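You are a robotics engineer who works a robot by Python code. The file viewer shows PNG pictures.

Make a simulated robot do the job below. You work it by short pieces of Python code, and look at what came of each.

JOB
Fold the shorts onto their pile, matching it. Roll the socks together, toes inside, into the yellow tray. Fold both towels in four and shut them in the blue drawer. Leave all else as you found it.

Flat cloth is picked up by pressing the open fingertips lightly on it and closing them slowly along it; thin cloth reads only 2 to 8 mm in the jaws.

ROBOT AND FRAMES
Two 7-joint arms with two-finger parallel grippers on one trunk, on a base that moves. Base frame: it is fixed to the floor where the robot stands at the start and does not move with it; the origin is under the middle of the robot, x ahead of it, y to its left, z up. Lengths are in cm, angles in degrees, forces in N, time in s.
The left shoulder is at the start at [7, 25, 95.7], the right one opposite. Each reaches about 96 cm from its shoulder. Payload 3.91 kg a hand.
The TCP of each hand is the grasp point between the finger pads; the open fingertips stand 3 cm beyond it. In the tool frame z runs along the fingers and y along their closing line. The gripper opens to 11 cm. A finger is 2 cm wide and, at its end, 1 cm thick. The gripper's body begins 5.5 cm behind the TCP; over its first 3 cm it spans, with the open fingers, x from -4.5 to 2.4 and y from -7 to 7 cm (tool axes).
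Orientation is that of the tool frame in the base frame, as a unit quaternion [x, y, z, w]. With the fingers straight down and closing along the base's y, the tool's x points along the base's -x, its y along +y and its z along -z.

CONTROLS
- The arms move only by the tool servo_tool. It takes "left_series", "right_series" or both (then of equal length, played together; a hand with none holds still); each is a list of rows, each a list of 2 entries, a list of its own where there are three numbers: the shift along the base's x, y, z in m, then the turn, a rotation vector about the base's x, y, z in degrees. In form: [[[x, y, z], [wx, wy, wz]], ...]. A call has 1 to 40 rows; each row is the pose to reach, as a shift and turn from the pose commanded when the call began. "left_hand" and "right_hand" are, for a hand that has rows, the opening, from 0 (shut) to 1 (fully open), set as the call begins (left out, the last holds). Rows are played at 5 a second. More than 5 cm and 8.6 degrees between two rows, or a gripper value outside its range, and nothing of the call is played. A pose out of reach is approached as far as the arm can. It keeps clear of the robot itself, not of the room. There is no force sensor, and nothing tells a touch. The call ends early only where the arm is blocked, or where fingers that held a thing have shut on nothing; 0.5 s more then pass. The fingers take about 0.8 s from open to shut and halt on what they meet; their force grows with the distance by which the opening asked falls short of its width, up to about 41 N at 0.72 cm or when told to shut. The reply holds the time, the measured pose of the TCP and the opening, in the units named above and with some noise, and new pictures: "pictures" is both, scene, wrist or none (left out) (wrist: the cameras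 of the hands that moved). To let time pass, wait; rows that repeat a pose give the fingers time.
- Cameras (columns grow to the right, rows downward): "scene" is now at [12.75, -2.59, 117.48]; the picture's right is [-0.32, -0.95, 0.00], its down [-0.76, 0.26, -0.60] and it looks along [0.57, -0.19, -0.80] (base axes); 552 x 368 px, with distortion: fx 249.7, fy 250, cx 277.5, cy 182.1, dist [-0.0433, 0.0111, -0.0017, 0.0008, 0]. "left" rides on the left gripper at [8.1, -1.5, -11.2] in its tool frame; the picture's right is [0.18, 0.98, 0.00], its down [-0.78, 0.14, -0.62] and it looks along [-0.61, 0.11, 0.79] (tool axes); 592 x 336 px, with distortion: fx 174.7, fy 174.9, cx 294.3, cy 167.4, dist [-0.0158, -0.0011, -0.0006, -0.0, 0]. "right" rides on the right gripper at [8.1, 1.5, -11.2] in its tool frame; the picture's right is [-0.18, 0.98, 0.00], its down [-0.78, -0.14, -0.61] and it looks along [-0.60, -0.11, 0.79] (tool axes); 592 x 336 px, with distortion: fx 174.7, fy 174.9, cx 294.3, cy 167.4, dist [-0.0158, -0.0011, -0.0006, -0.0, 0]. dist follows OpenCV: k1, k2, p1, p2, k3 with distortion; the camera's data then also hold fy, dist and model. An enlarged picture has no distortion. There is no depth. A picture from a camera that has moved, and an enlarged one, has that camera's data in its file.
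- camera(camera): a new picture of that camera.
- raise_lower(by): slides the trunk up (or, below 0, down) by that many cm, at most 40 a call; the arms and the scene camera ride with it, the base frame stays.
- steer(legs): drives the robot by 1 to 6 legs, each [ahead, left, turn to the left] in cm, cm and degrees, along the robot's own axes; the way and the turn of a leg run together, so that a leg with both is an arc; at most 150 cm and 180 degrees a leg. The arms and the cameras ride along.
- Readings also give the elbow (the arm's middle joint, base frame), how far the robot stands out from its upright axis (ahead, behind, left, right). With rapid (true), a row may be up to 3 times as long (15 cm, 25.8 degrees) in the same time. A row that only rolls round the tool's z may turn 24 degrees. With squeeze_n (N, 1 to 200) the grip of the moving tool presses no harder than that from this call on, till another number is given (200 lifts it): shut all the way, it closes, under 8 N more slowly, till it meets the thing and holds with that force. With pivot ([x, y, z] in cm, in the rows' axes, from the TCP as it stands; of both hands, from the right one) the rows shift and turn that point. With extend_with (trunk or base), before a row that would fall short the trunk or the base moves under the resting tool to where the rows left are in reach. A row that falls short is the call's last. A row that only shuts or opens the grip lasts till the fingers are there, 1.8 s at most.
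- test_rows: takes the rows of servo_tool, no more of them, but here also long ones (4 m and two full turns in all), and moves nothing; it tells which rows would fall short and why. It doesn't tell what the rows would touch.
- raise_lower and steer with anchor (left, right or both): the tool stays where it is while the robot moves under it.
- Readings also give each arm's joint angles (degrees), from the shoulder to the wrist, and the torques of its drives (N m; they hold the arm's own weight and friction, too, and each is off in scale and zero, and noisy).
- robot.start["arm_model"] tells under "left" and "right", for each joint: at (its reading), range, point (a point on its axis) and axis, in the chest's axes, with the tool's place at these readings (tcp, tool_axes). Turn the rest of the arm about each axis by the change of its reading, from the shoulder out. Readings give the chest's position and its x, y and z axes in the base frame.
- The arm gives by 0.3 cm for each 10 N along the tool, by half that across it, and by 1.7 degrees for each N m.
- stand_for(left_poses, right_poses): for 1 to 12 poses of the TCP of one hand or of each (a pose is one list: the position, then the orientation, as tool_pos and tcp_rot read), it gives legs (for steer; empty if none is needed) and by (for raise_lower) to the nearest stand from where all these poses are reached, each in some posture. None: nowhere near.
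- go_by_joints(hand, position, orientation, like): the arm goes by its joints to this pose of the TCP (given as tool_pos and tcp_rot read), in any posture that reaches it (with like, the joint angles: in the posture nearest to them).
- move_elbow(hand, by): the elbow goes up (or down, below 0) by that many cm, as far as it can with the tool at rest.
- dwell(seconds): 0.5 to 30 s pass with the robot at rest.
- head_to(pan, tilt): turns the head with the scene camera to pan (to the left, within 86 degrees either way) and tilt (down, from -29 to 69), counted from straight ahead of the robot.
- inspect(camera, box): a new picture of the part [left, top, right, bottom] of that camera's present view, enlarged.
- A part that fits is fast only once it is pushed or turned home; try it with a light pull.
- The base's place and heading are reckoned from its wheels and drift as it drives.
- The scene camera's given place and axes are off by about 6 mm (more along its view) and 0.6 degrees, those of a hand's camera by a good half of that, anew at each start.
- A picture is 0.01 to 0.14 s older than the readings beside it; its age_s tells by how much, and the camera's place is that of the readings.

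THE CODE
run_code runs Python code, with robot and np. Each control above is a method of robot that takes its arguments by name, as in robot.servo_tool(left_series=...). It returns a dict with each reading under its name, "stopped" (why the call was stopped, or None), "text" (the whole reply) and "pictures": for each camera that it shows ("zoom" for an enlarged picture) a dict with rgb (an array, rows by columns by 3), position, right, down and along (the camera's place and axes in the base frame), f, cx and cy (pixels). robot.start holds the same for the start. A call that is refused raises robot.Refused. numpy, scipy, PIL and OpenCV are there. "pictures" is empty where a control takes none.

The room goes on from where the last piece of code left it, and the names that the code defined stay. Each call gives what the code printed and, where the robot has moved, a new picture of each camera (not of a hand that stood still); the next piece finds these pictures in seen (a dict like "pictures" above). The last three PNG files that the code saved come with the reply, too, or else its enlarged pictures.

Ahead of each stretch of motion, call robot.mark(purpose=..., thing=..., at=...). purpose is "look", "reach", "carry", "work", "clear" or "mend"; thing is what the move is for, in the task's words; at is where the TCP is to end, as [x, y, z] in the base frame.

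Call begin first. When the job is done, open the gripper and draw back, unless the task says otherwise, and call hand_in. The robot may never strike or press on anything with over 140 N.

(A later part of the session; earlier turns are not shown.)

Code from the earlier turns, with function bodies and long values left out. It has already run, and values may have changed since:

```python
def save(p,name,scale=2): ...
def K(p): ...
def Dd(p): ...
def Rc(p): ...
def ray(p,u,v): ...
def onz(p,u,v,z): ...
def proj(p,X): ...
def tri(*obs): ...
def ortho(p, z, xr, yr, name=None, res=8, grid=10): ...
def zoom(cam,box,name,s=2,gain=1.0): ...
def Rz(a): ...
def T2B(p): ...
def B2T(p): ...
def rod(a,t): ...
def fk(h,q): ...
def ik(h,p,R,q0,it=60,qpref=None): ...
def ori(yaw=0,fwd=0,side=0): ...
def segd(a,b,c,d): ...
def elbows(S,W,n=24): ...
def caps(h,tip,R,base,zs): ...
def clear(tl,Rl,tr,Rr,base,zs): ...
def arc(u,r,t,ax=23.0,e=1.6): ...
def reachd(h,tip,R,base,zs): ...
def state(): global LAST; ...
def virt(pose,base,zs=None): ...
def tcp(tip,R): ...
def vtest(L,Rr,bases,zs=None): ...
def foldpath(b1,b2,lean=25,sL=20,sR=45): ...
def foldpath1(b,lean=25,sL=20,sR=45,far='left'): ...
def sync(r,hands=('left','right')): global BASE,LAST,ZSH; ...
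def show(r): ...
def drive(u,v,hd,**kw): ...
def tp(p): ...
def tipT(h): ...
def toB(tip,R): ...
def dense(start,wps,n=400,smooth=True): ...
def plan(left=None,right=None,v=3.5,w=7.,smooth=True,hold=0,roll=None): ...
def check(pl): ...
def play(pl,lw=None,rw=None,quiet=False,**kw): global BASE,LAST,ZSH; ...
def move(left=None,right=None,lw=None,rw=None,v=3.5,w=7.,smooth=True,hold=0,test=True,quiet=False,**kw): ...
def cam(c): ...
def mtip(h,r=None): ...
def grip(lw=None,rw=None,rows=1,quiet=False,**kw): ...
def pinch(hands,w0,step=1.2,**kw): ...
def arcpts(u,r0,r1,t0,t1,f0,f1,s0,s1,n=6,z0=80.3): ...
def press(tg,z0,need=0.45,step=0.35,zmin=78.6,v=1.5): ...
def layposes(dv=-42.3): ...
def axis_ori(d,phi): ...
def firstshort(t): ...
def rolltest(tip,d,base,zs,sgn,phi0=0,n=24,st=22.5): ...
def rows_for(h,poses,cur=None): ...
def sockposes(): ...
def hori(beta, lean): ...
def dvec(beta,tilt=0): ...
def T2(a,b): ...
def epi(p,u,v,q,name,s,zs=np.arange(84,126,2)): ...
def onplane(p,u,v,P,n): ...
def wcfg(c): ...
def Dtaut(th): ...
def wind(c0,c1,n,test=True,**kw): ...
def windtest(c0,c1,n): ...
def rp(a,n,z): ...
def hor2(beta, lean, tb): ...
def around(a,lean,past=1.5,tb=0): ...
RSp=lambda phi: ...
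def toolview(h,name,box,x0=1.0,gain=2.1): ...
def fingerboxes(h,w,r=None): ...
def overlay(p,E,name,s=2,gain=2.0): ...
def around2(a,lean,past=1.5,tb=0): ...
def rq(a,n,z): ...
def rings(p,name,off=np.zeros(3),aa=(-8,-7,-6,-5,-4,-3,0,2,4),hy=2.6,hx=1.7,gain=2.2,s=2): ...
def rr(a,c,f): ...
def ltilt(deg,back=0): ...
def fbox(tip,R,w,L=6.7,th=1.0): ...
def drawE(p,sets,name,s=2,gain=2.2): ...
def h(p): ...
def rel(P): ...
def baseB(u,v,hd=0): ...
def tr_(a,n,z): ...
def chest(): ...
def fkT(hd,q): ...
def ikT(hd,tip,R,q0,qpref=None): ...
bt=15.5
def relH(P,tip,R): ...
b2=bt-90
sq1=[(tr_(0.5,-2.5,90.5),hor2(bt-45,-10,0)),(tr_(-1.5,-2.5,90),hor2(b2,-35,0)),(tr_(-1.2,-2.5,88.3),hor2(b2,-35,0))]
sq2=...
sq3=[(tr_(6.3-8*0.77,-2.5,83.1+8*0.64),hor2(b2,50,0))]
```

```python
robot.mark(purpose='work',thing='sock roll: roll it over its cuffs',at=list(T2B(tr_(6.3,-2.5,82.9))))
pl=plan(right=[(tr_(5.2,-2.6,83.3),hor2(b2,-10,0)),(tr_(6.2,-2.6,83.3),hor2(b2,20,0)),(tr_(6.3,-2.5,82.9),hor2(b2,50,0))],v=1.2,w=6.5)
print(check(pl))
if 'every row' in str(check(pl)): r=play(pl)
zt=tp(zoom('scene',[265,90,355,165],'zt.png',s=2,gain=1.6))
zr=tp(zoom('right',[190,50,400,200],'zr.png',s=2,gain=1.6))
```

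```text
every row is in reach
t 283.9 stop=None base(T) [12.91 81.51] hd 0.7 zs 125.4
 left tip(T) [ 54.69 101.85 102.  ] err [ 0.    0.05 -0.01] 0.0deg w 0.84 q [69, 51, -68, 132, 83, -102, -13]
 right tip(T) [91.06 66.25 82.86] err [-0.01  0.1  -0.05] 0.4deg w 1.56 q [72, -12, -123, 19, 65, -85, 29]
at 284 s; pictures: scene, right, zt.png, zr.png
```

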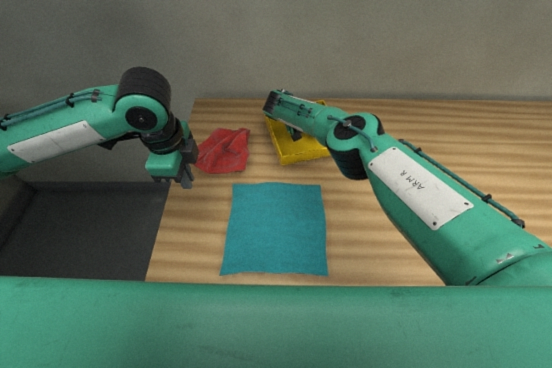

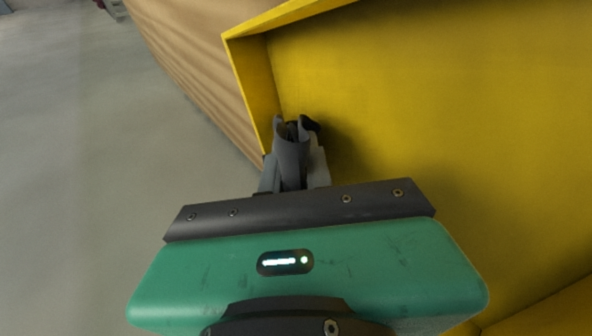

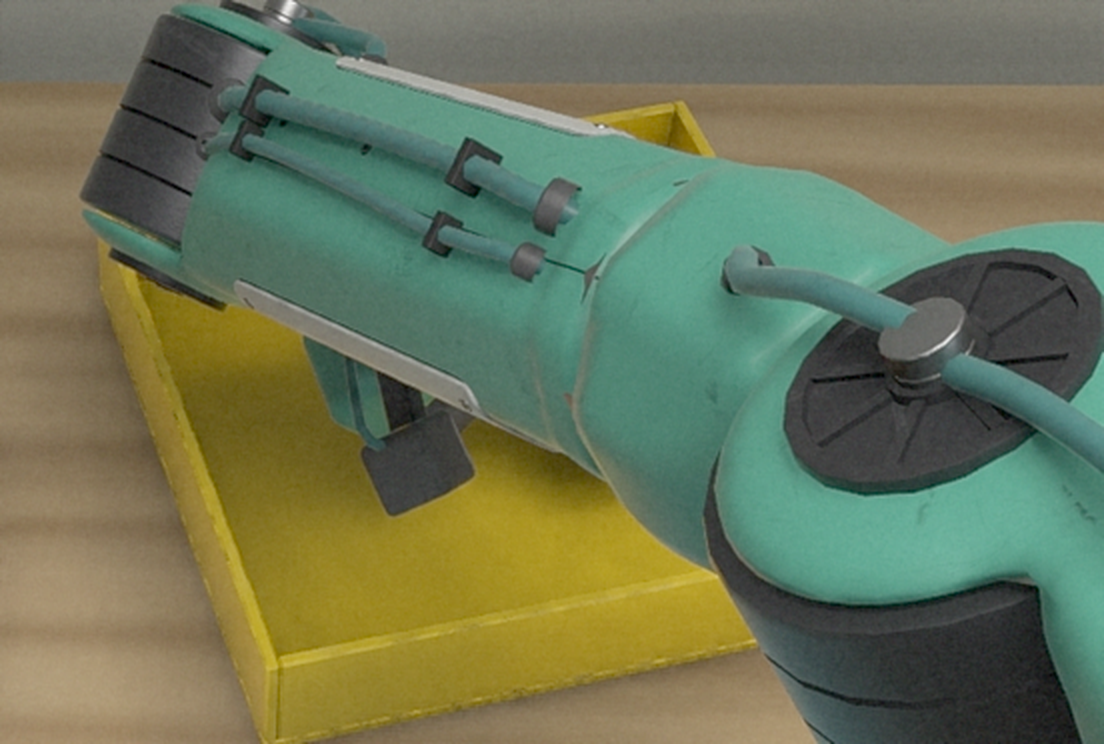

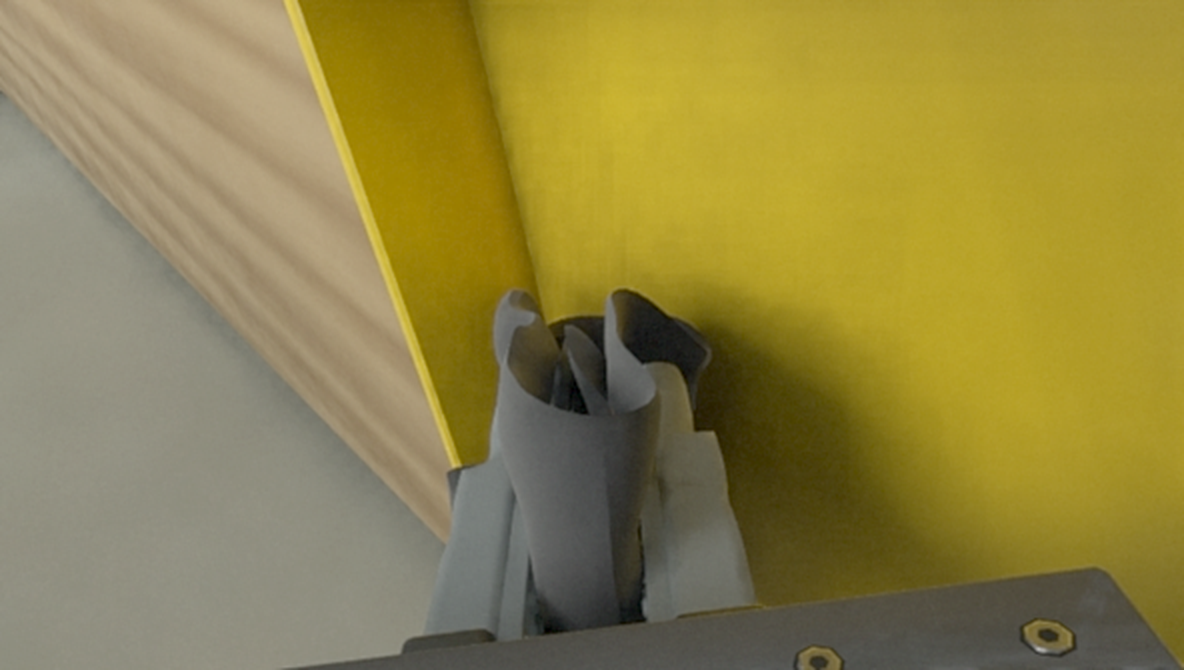

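```python
t3,R3=tipT('right'); X3,Y3,Z3v=R3.as_matrix().T; print(np.round(X3,2),np.round(Y3,2),np.round(Z3v,2))
robot.mark(purpose='clear',thing='sock roll',at=list(T2B(t3+5*X3-3*Z3v+np.array([0,0,10]))))
r=move(right=[(t3-0.3*Y3,R3)],rw=3.2,v=0.3,squeeze_n=200)
r=move(right=[(t3-1.1*Y3,R3)],rw=6.0,v=0.5)
zr=tp(zoom('right',[190,50,400,200],'zr.png',s=2,gain=1.6))
```

```text
[-0.96 -0.27 -0.  ] [-0.17  0.62 -0.77] [ 0.2  -0.74 -0.64]
t 285.8 stop=None base(T) [12.91 81.51] hd 0.7 zs 125.4
 left tip(T) [ 54.68 101.9  101.99] err [-0.01  0.1  -0.02] 0.0deg w 0.84 q [69, 51, -68, 132, 83, -102, -13]
 right tip(T) [91.14 65.96 83.14] err [ 0.02 -0.01  0.  ] 0.4deg w 3.16 q [73, -11, -123, 20, 65, -85, 30]
t 286.5 stop=None base(T) [12.91 81.51] hd 0.7 zs 125.4
 left tip(T) [ 54.68 101.92 101.99] err [-0.01  0.12 -0.02] 0.0deg w 0.84 q [69, 51, -68, 132, 83, -102, -13]
 right tip(T) [91.17 65.5  83.72] err [-0.09  0.03 -0.03] 0.3deg w 5.96 q [74, -9, -123, 24, 64, -86, 32]
at 287 s; pictures: scene, right, zr.png
```

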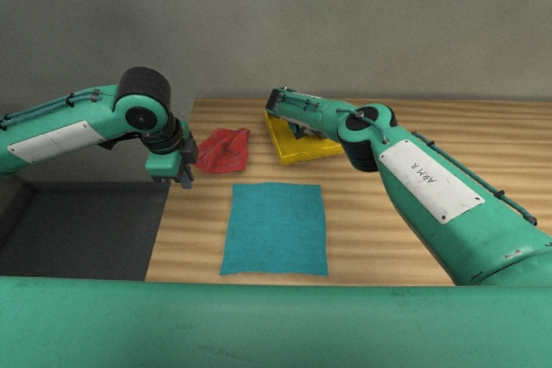

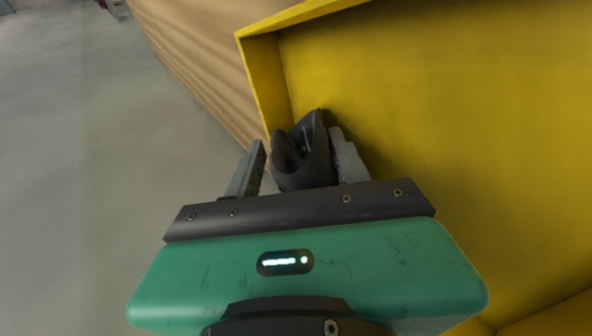

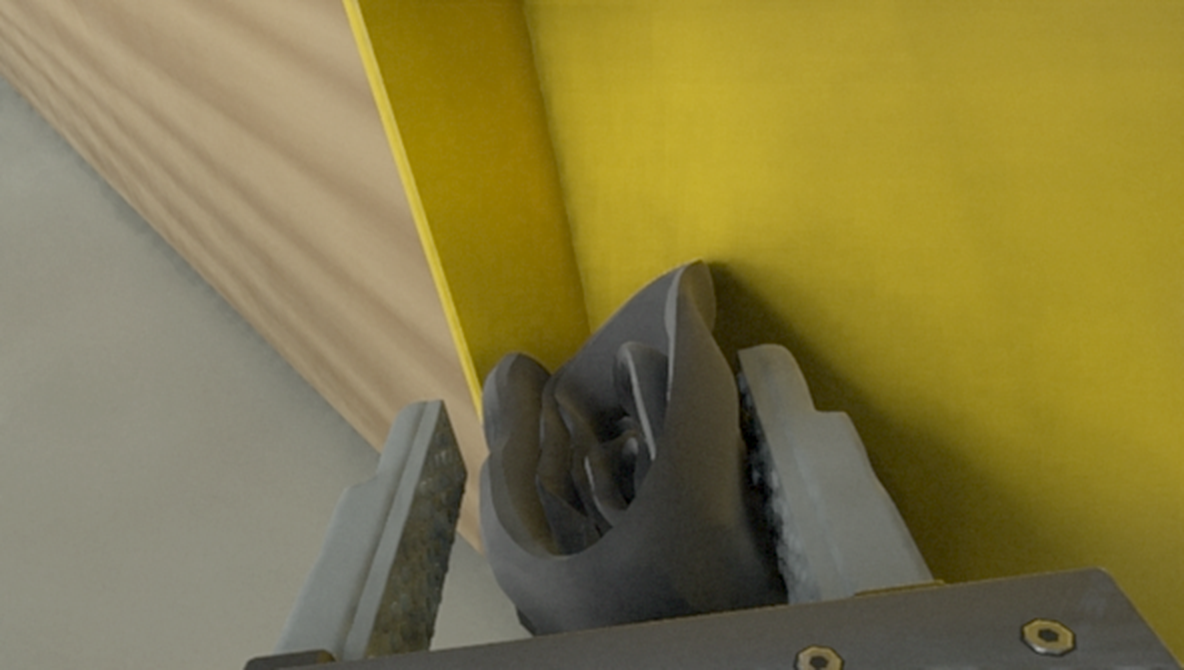

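```python
t4,R4=tipT('right')
r=move(right=[(t4+2.2*X3-0.8*Z3v+0.5*Y3,R4),(t4+4.8*X3-2.0*Z3v+0.8*Y3,R4)],v=0.9)
zr=tp(zoom('right',[190,50,400,200],'zr.png',s=2,gain=1.6))
```

```text
t 289.6 stop=None base(T) [12.91 81.51] hd 0.7 zs 125.4
 left tip(T) [ 54.67 101.91 101.99] err [-0.02  0.11 -0.02] 0.0deg w 0.84 q [69, 51, -68, 132, 83, -102, -13]
 right tip(T) [86.04 66.15 84.44] err [-0.05 -0.01  0.02] 0.3deg w 5.96 q [80, -1, -121, 49, 64, -93, 45]
at 290 s; pictures: scene, right, zr.png
```

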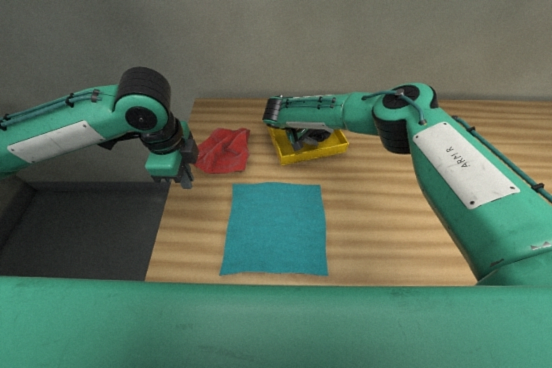

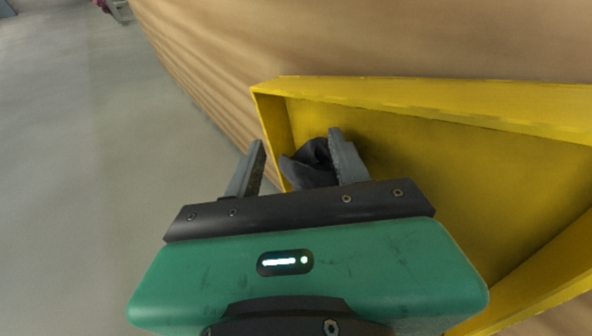

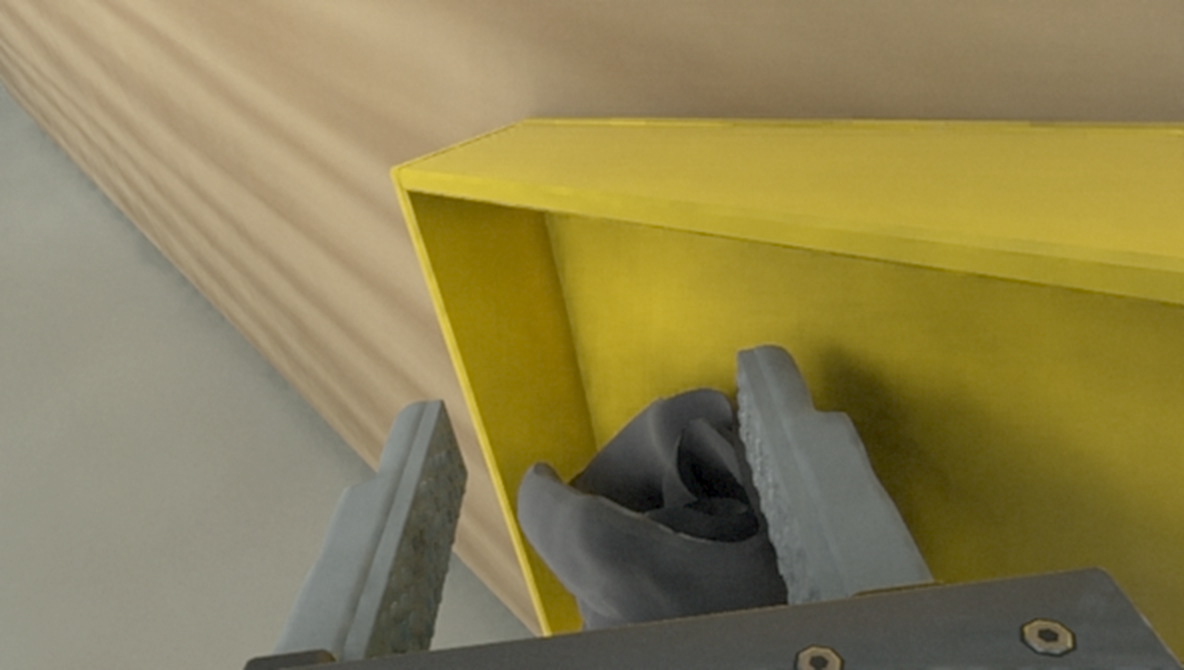

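```python
t5,R5=tipT('right')
robot.mark(purpose='reach',thing='teal towel, right edge',at=list(T2B(np.array([56,70,82.]))))
pl=plan(right=[(t5+np.array([-0.5,0.8,7]),hor2(b2,42,0)),(np.array([74,67,96.]),ori(45,0,-15)),(np.array([57,67,92.]),ori(90,0,0))],v=4,w=8)
print(check(pl))
if 'every row' in str(check(pl)): r=play(pl,rw=4.0)
zt=tp(zoom('scene',[285,105,355,165],'zt.png',s=2,gain=1.7))
```

```text
every row is in reach
t 292.9 stop=None base(T) [12.91 81.51] hd 0.7 zs 125.5
 left tip(T) [ 54.69 101.81 102.01] err [0.   0.01 0.  ] 0.0deg w 0.84 q [69, 51, -69, 132, 83, -102, -13]
 right tip(T) [56.96 66.96 91.98] err [-0.05 -0.03 -0.02] 0.1deg w 3.96 q [88, 42, -107, 124, 78, -76, -5]
at 293 s; pictures: scene, right, zt.png
```

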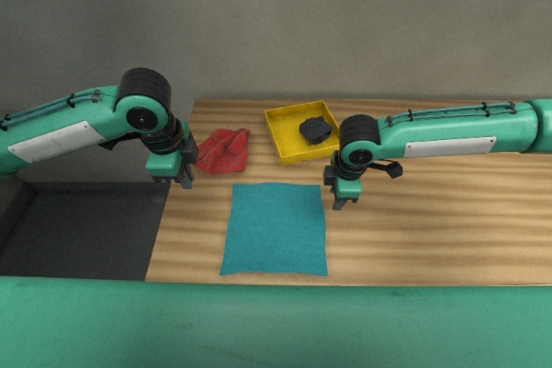

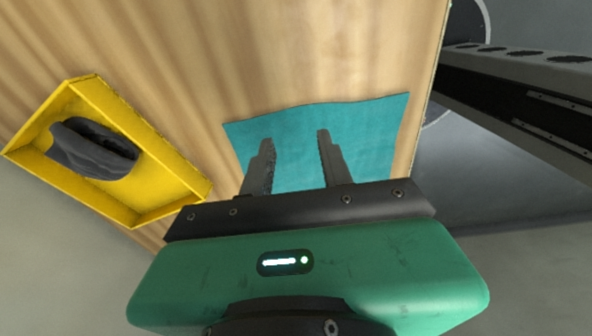

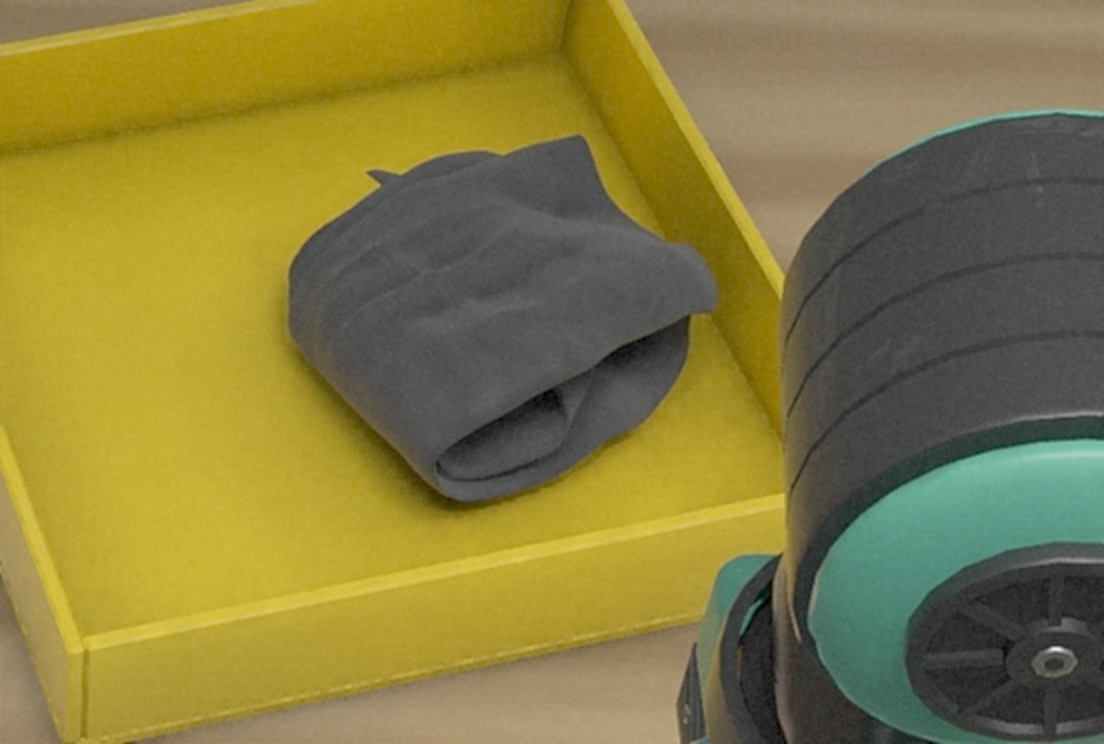

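```python
zr=tp(zoom('right',[30,95,170,195],'zr.png',s=2,gain=1.8))
ortho(zt,82.5,(80,106),(56,84),'o.png',res=30,grid=5)
zl=tp(zoom('left',[340,140,500,250],'zl.png',s=2,gain=1.6))
```

```text
at 293 s; pictures: zr.png, o.png, zl.png
```

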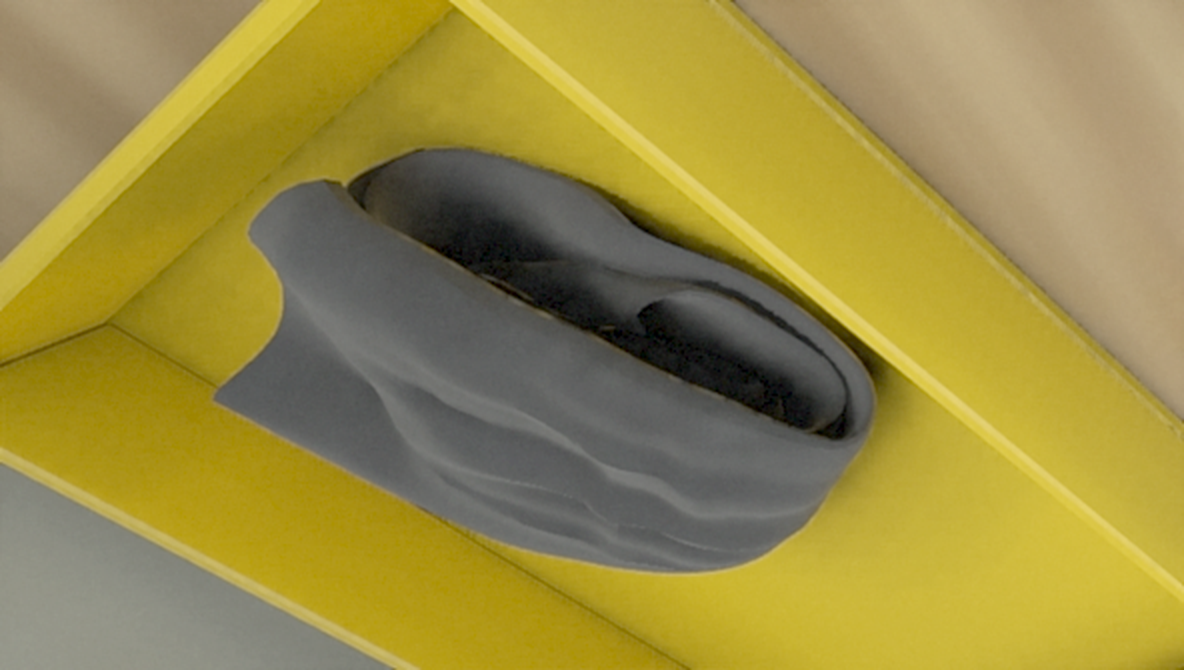

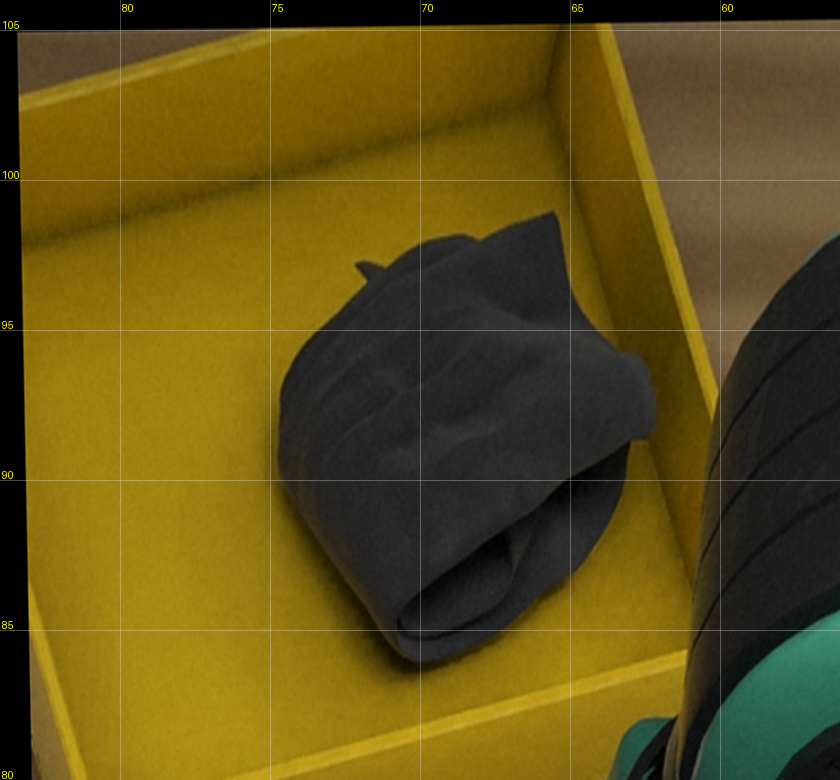

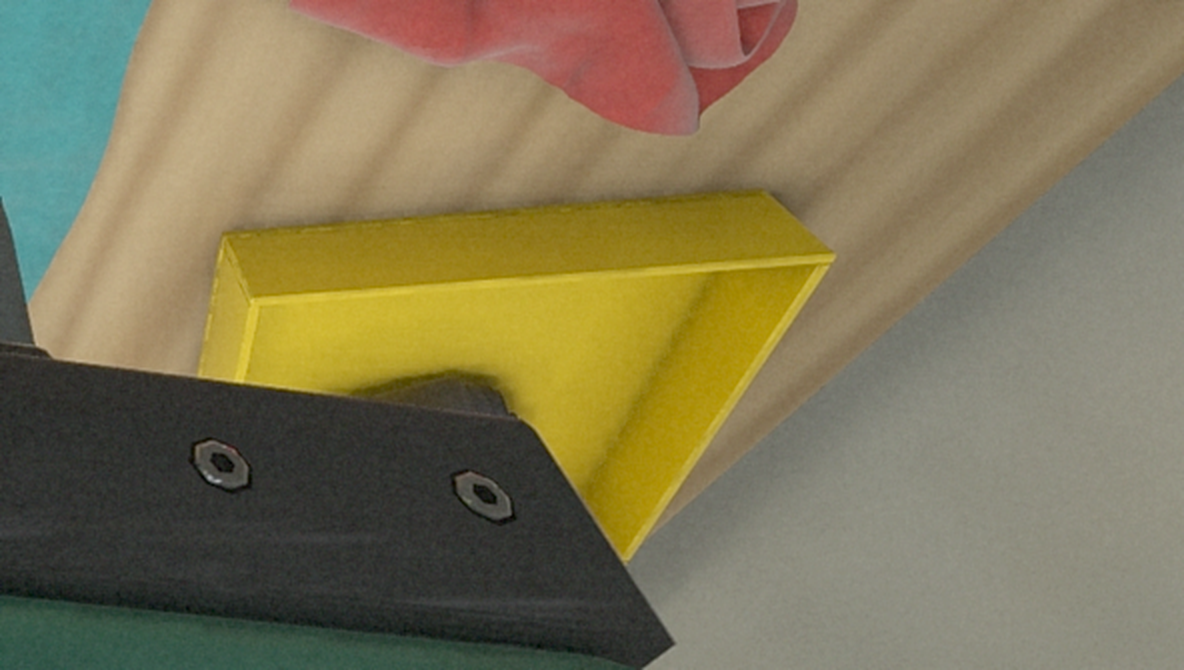

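```python
import cv2
def tealmask(p):
    hsv=cv2.cvtColor(p['rgb'],cv2.COLOR_RGB2HSV); return (hsv[...,0]>78)&(hsv[...,0]<105)&(hsv[...,1]>90)&(hsv[...,2]>25)
zr=tp(zoom('right',[205,60,425,190],'zr.png',s=2,gain=1.2))
zl=tp(zoom('left',[190,70,390,190],'zl.png',s=2,gain=1.4))
zs=tp(zoom('scene',[195,170,360,285],'zs.png',s=2,gain=1.2))
```

```text
at 293 s; pictures: zr.png, zl.png, zs.png
```

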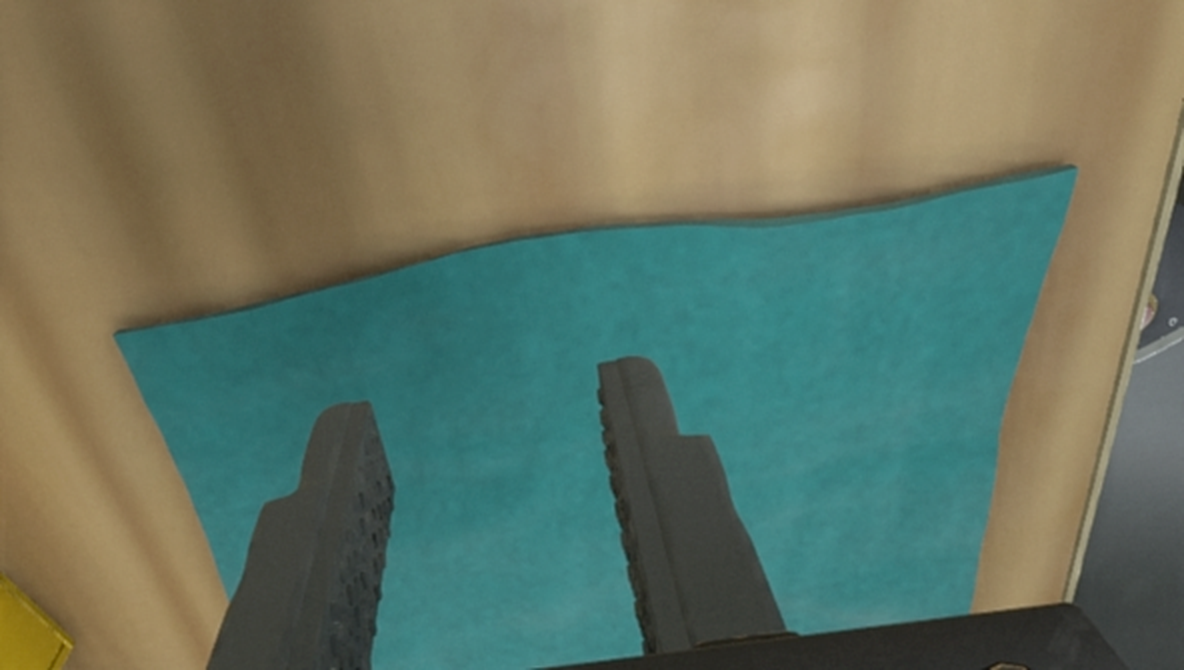

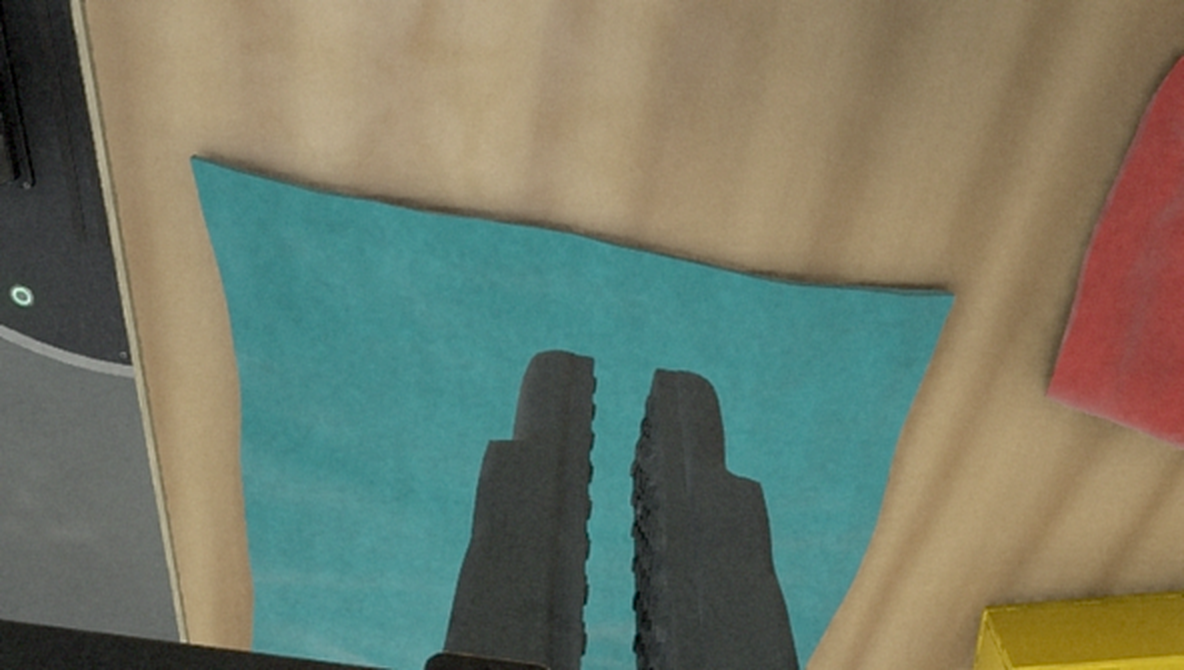

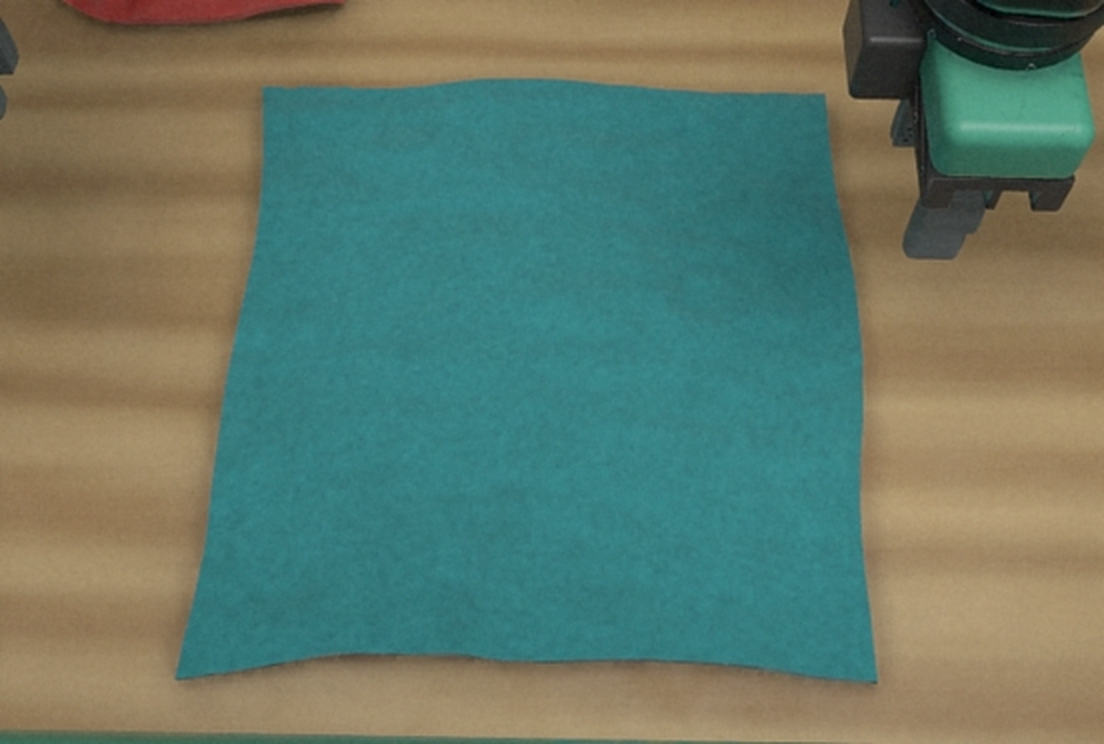

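```python
zc=79.9
for nm,p,px in [('FR r',zr,(116,334)),('NR r',zr,(1075,169)),('midR r',zr,(620,227)),('NL l',zl,(192,158)),('FL l',zl,(955,296)),('midL l',zl,(590,240)),('FL s',zs,(264,87)),('FR s',zs,(825,94)),('NL s',zs,(177,678)),('NR s',zs,(877,682))]:
    print(nm,onz(p,*h(px),zc))
print(tri((zr,*h((116,334))),(zs,*h((825,94)))),tri((zr,*h((1075,169))),(zs,*h((877,682)))))
print(tri((zl,*h((192,158))),(zs,*h((177,678)))),tri((zl,*h((955,296))),(zs,*h((264,87)))))
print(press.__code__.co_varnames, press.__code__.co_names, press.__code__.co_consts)
```

```text
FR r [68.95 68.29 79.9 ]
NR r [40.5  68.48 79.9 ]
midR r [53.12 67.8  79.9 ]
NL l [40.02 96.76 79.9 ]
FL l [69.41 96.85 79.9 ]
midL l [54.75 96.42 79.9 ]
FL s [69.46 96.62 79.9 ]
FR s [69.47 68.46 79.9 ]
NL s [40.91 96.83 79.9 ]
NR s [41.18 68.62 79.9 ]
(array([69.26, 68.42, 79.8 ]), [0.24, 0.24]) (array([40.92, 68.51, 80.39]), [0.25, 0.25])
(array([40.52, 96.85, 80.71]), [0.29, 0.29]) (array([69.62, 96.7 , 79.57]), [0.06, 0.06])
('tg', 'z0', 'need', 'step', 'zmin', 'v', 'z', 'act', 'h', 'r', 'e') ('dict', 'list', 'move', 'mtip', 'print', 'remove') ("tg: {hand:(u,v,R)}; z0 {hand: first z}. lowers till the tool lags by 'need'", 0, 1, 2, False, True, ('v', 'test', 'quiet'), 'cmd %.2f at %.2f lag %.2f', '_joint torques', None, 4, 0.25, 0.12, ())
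at 293 s; pictures: none, as the robot has not moved
```

```python
RLy=ori(-90,0,0); RRy=ori(90,0,0)
um=54.85
robot.mark(purpose='reach',thing='teal towel, mid-line at both side edges',at=list(T2B(np.array([um,69.6,83.]))))
r=move(left=[(np.array([um,96,90.]),RLy),(np.array([um,94.7,82.0]),RLy)],right=[(np.array([um,69.0,86.]),RRy),(np.array([um,69.6,81.5]),RRy)],lw=3.8,rw=3.8,v=3.5,squeeze_n=200)
zz=press({'left':(um,94.7,RLy),'right':(um,69.6,RRy)},{'left':80.4,'right':79.9},need=0.42,step=0.3)
print(zz)
zr=tp(zoom('right',[150,40,450,220],'zr.png',s=2,gain=1.2))
zl=tp(zoom('left',[150,40,450,220],'zl.png',s=2,gain=1.4))
```

```text
t 295.7 stop=None base(T) [12.91 81.51] hd 0.7 zs 125.4
 left tip(T) [54.82 94.73 82.01] err [-0.02  0.02  0.01] 0.3deg w 3.84 q [53, 39, -83, 119, 57, -89, -12]
 right tip(T) [54.87 69.58 81.5 ] err [ 0.03 -0.01  0.  ] 0.3deg w 3.96 q [78, 35, -113, 118, 65, -70, 1]
left cmd 80.40 at 80.51 lag 0.11 [14.84, 1.64, 5.91, 4.77]
right cmd 79.90 at 80.15 lag 0.25 [19.47, 2.01, 5.58, 2.17]
left cmd 80.10 at 80.46 lag 0.36 [13.87, 1.34, 5.37, 3.32]
right cmd 79.61 at 80.12 lag 0.51 [16.58, 1.77, 4.14, 2.3]
left cmd 79.92 at 80.42 lag 0.50 [11.51, 1.45, 3.58, 2.88]
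{'stopped': None, 'text': "t: 297.6\nleft_tool_pos: [26.02, 106.26, 83.42]\nleft_tcp_rot: [0.6, 0.8, 0.001, -0.003]\nleft_gripper_width: 3.84\nleft_joint angles: [51.7, 38.8, -83.8, 117.0, 55.3, -87.4, -13.3]\nleft_joint torques: [11.51, 1.45, 3.58, 2.88, 0.12, 0.17, -0.23]\nleft_elbow: [6.2, 137.4, 105.49]\nright_tool_pos: [33.04, 82.24, 83.12]\nright_tcp_rot: [0.8, -0.6, 0.002, 0.002]\nright_gripper_width: 3.68\nright_joint angles: [76.3, 34.4, -113.5, 116.6, 64.3, -68.7, 0.5]\nright_joint torques: [17.31, 2.23, 4.08, 2.06, 0.09, 0.21, 0.03]\nright_elbow: [40.89, 49.09, 116.59]\nleft joints allow a turn about the tool's z of: [170.0, -220.0]\ntrunk travel left (down, up): [-68.9, 25.1]\nrobot x, y, heading: [-10.49, 81.86, 17.0]\nstands out: [49.0, 29.0, 55.0, 54.0]\nchest position: [-10.5, 81.57, 125.44]\nchest axes: [[0.9563, 0.2925, -0.002], [-0.2925, 0.9563, 0.0], [0.0019, 0.0006, 1.0]]\nhead pan, tilt: [0.1, 56.1]", 't': 297.6, 'left_tool_pos': [26.02, 106.26, 83.42], 'left_tcp_rot': [0.6, 0.8, 0.001, -0.003], 'left_gripper_width': 3.84, 'left_joint angles': [51.7, 38.8, -83.8, 117.0, 55.3, -87.4, -13.3], 'left_joint torques': [11.51, 1.45, 3.58, 2.88, 0.12, 0.17, -0.23], 'left_elbow': [6.2, 137.4, 105.49], 'right_tool_pos': [33.04, 82.24, 83.12], 'right_tcp_rot': [0.8, -0.6, 0.002, 0.002], 'right_gripper_width': 3.68, 'right_joint angles': [76.3, 34.4, -113.5, 116.6, 64.3, -68.7, 0.5], 'right_joint torques': [17.31, 2.23, 4.08, 2.06, 0.09, 0.21, 0.03], 'right_elbow': [40.89, 49.09, 116.59], "left joints allow a turn about the tool's z of": [170.0, -220.0], 'trunk travel left (down, up)': [-68.9, 25.1], 'robot x, y, heading': [-10.49, 81.86, 17.0], 'stands out': [49.0, 29.0, 55.0, 54.0], 'chest position': [-10.5, 81.57, 125.44], 'chest axes': [[0.9563, 0.2925, -0.002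], [-0.2925, 0.9563, 0.0], [0.0019, 0.0006, 1.0]], 'head pan, tilt': [0.1, 56.1], 'pictures': {}}
at 298 s; pictures: scene, right, left, zr.png, zl.png
```

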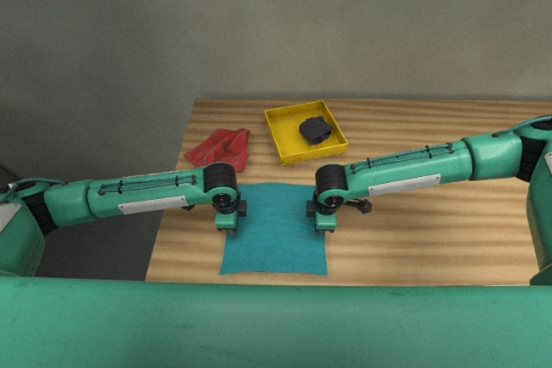

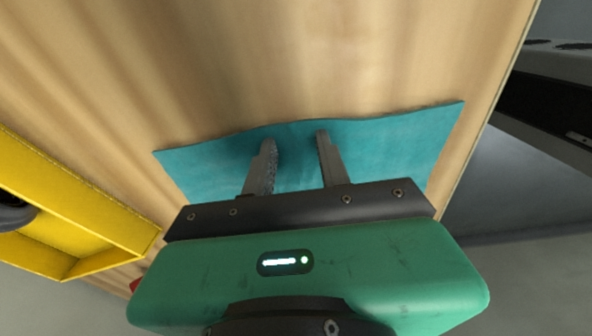

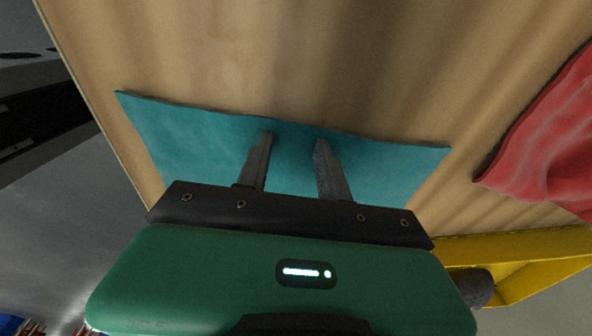

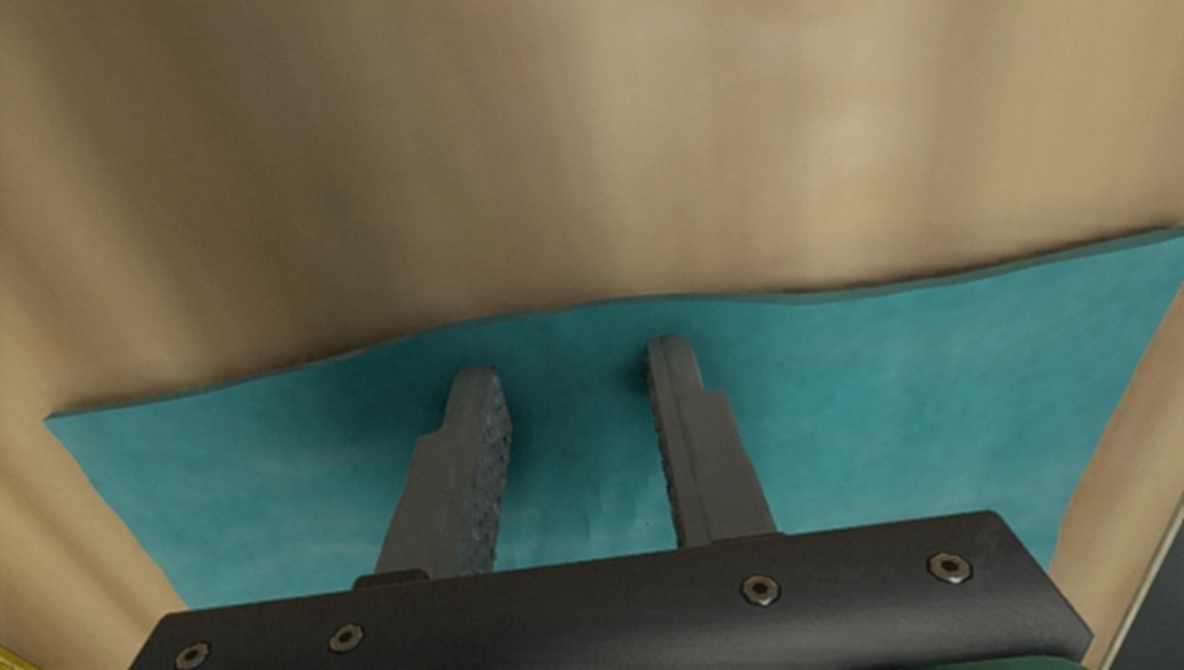

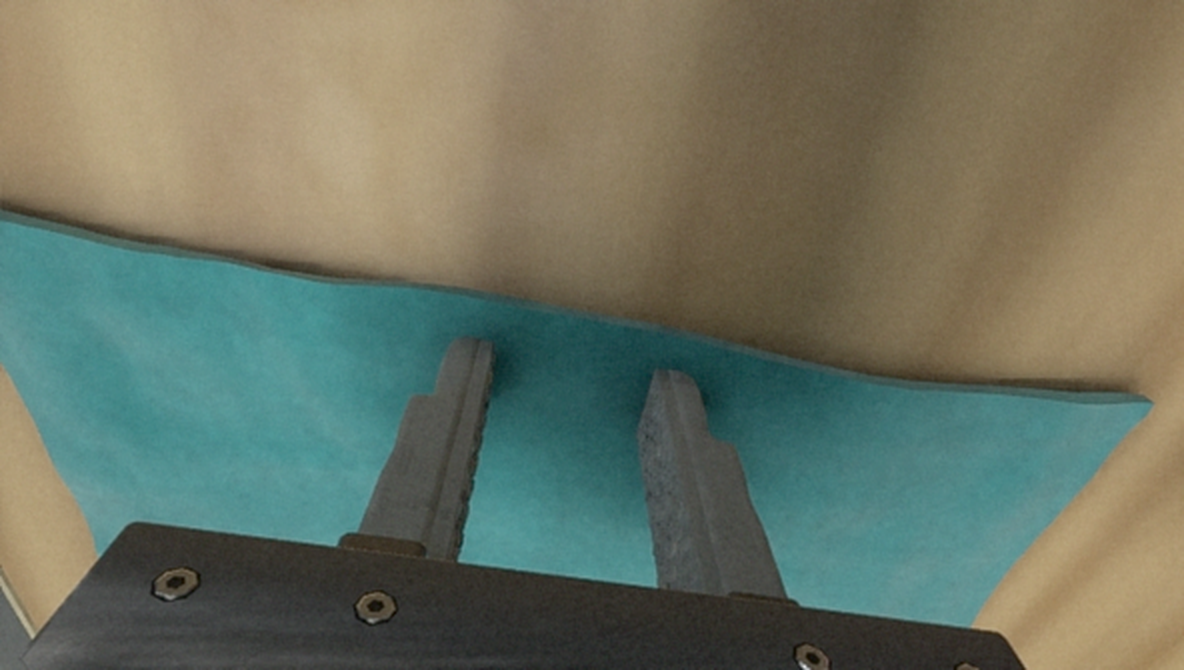

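```python
def corners_rel(hd,pxs,p=None):
    p=p or cam(hd); t=mtip(hd)
    return [np.round(onz(p,*px,t[2])-t,2) for px in pxs]
print('before R',corners_rel('right',[(152,152),(464,101)]),'L',corners_rel('left',[(114,91),(450,147)]))
robot.mark(purpose='work',thing='teal towel: pinch the mid-line',at=list(T2B(np.array([um,69.6,83.]))))
r=grip(lw=0,rw=0,squeeze_n=7.5)
zr=tp(zoom('right',[130,40,480,240],'zr.png',s=2,gain=1.2))
zl=tp(zoom('left',[110,40,460,240],'zl.png',s=2,gain=1.4))
```

```text
before R [array([13.7 , -1.62,  0.  ]), array([-14.09,  -1.41,   0.  ])] L [array([-14.82,   2.16,   0.  ]), array([14.78,  2.3 ,  0.  ])]
t 300.2 stop=None base(T) [12.91 81.51] hd 0.7 zs 125.4
 left tip(T) [54.86 94.64 80.45] err [ 0.   -0.07  0.53] 0.2deg w 0.92 q [52, 39, -84, 117, 55, -87, -13]
 right tip(T) [54.81 69.66 80.12] err [-0.05  0.07  0.51] 0.3deg w 0.64 q [76, 34, -113, 117, 64, -69, 0]
at 300 s; pictures: scene, right, left, zr.png, zl.png
```

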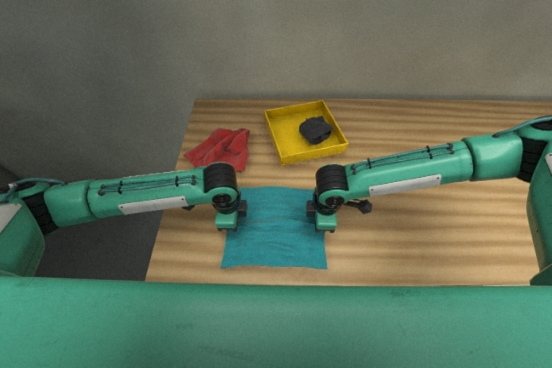

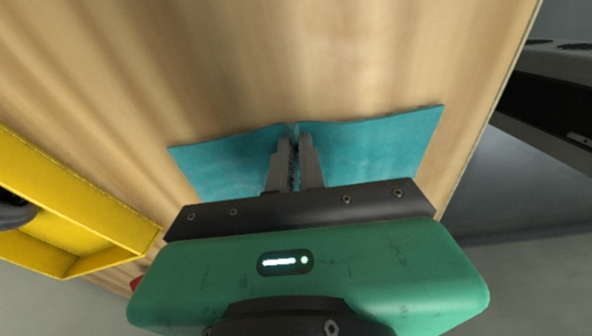

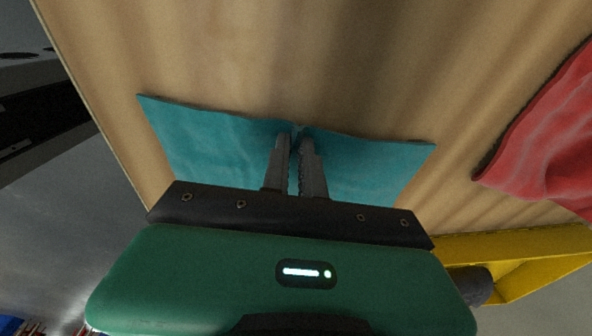

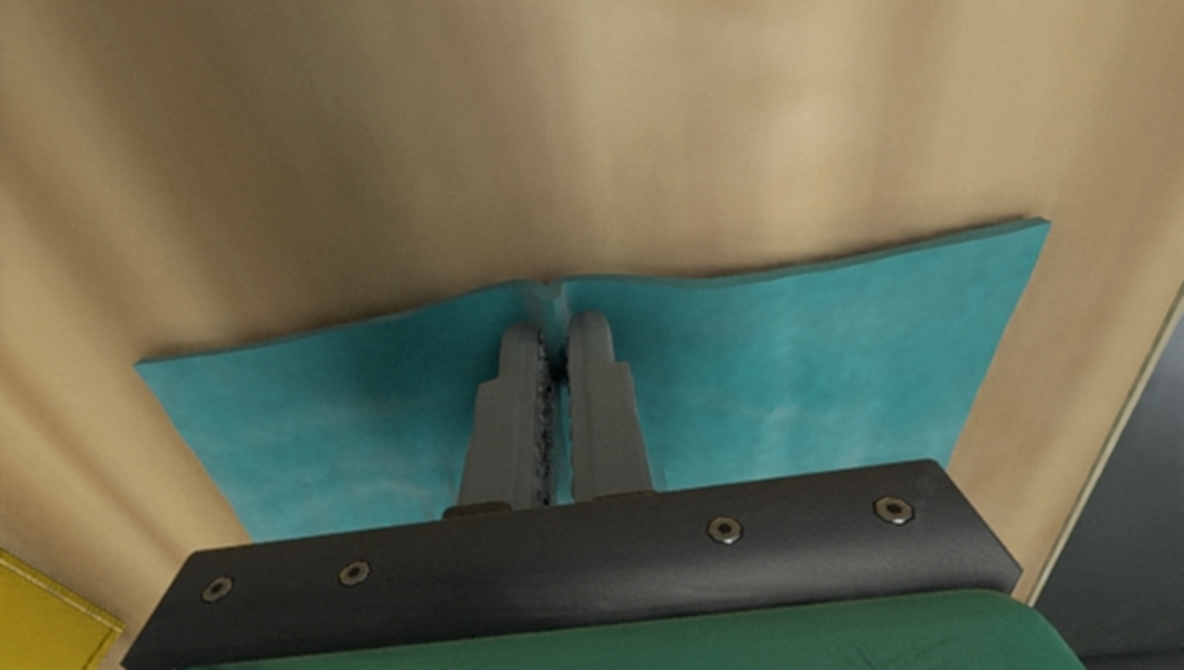

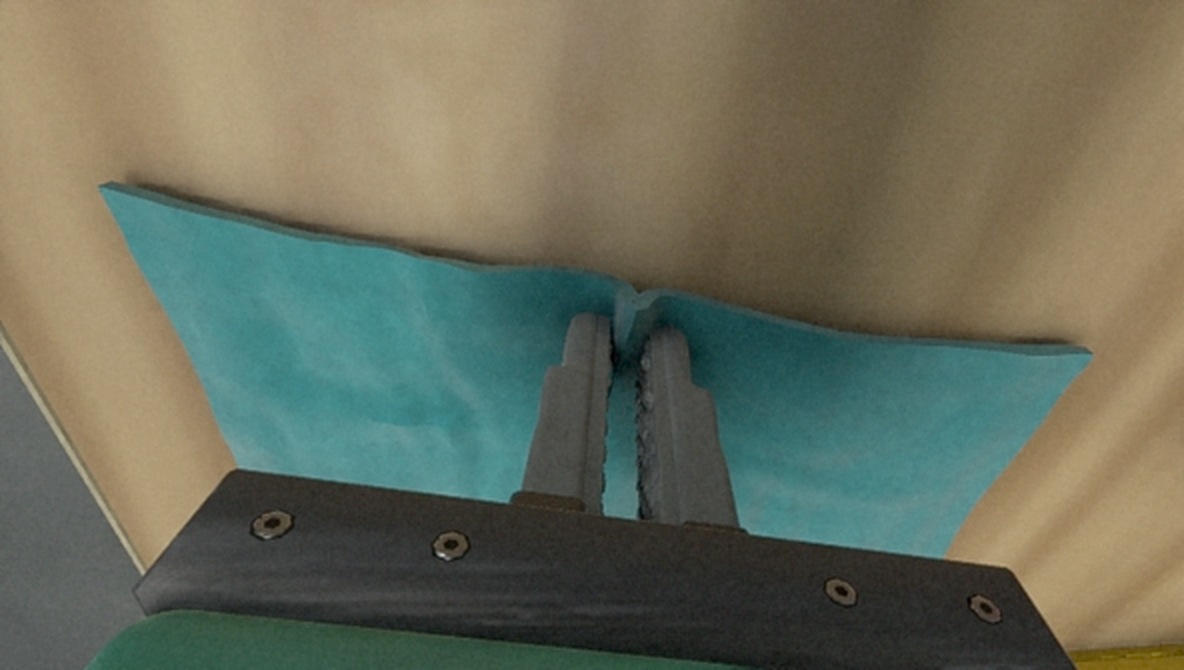

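```python
print('after R',corners_rel('right',[h((136,363)),h((1050,222))],zr),'L',corners_rel('left',[h((100,187)),h((1092,353))],zl))
r=grip(lw=0,rw=0,squeeze_n=25)
robot.mark(purpose='work',thing='teal towel: first fold',at=list(T2B(np.array([50,69.6,84.]))))
r=move(left=[(np.array([um,94.7,85.4]),RLy)],right=[(np.array([um,69.6,85.0]),RRy)],v=1.5)
zr=tp(zoom('right',[130,40,480,240],'zr.png',s=2,gain=1.2))
zl=tp(zoom('left',[110,40,460,240],'zl.png',s=2,gain=1.4))
```

```text
after R [array([12.01, -1.72,  0.  ]), array([-12.55,  -1.38,   0.  ])] L [array([-13.09,   2.21,   0.  ]), array([13.36,  2.23,  0.  ])]
t 301.2 stop=None base(T) [12.92 81.51] hd 0.7 zs 125.4
 left tip(T) [54.91 94.65 80.46] err [ 0.04 -0.04  0.54] 0.3deg w 0.44 q [52, 39, -84, 117, 55, -87, -14]
 right tip(T) [54.8  69.69 80.11] err [-0.06  0.08  0.5 ] 0.3deg w 0.44 q [76, 35, -113, 117, 64, -68, 1]
t 302.8 stop=None base(T) [12.91 81.51] hd 0.7 zs 125.4
 left tip(T) [54.8  94.68 85.47] err [-0.05 -0.01  0.07] 0.3deg w 0.44 q [56, 40, -82, 122, 60, -91, -11]
 right tip(T) [54.85 69.6  85.07] err [-0.01  0.01  0.07] 0.2deg w 0.44 q [81, 36, -111, 121, 69, -72, 1]
at 303 s; pictures: scene, right, left, zr.png, zl.png
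```

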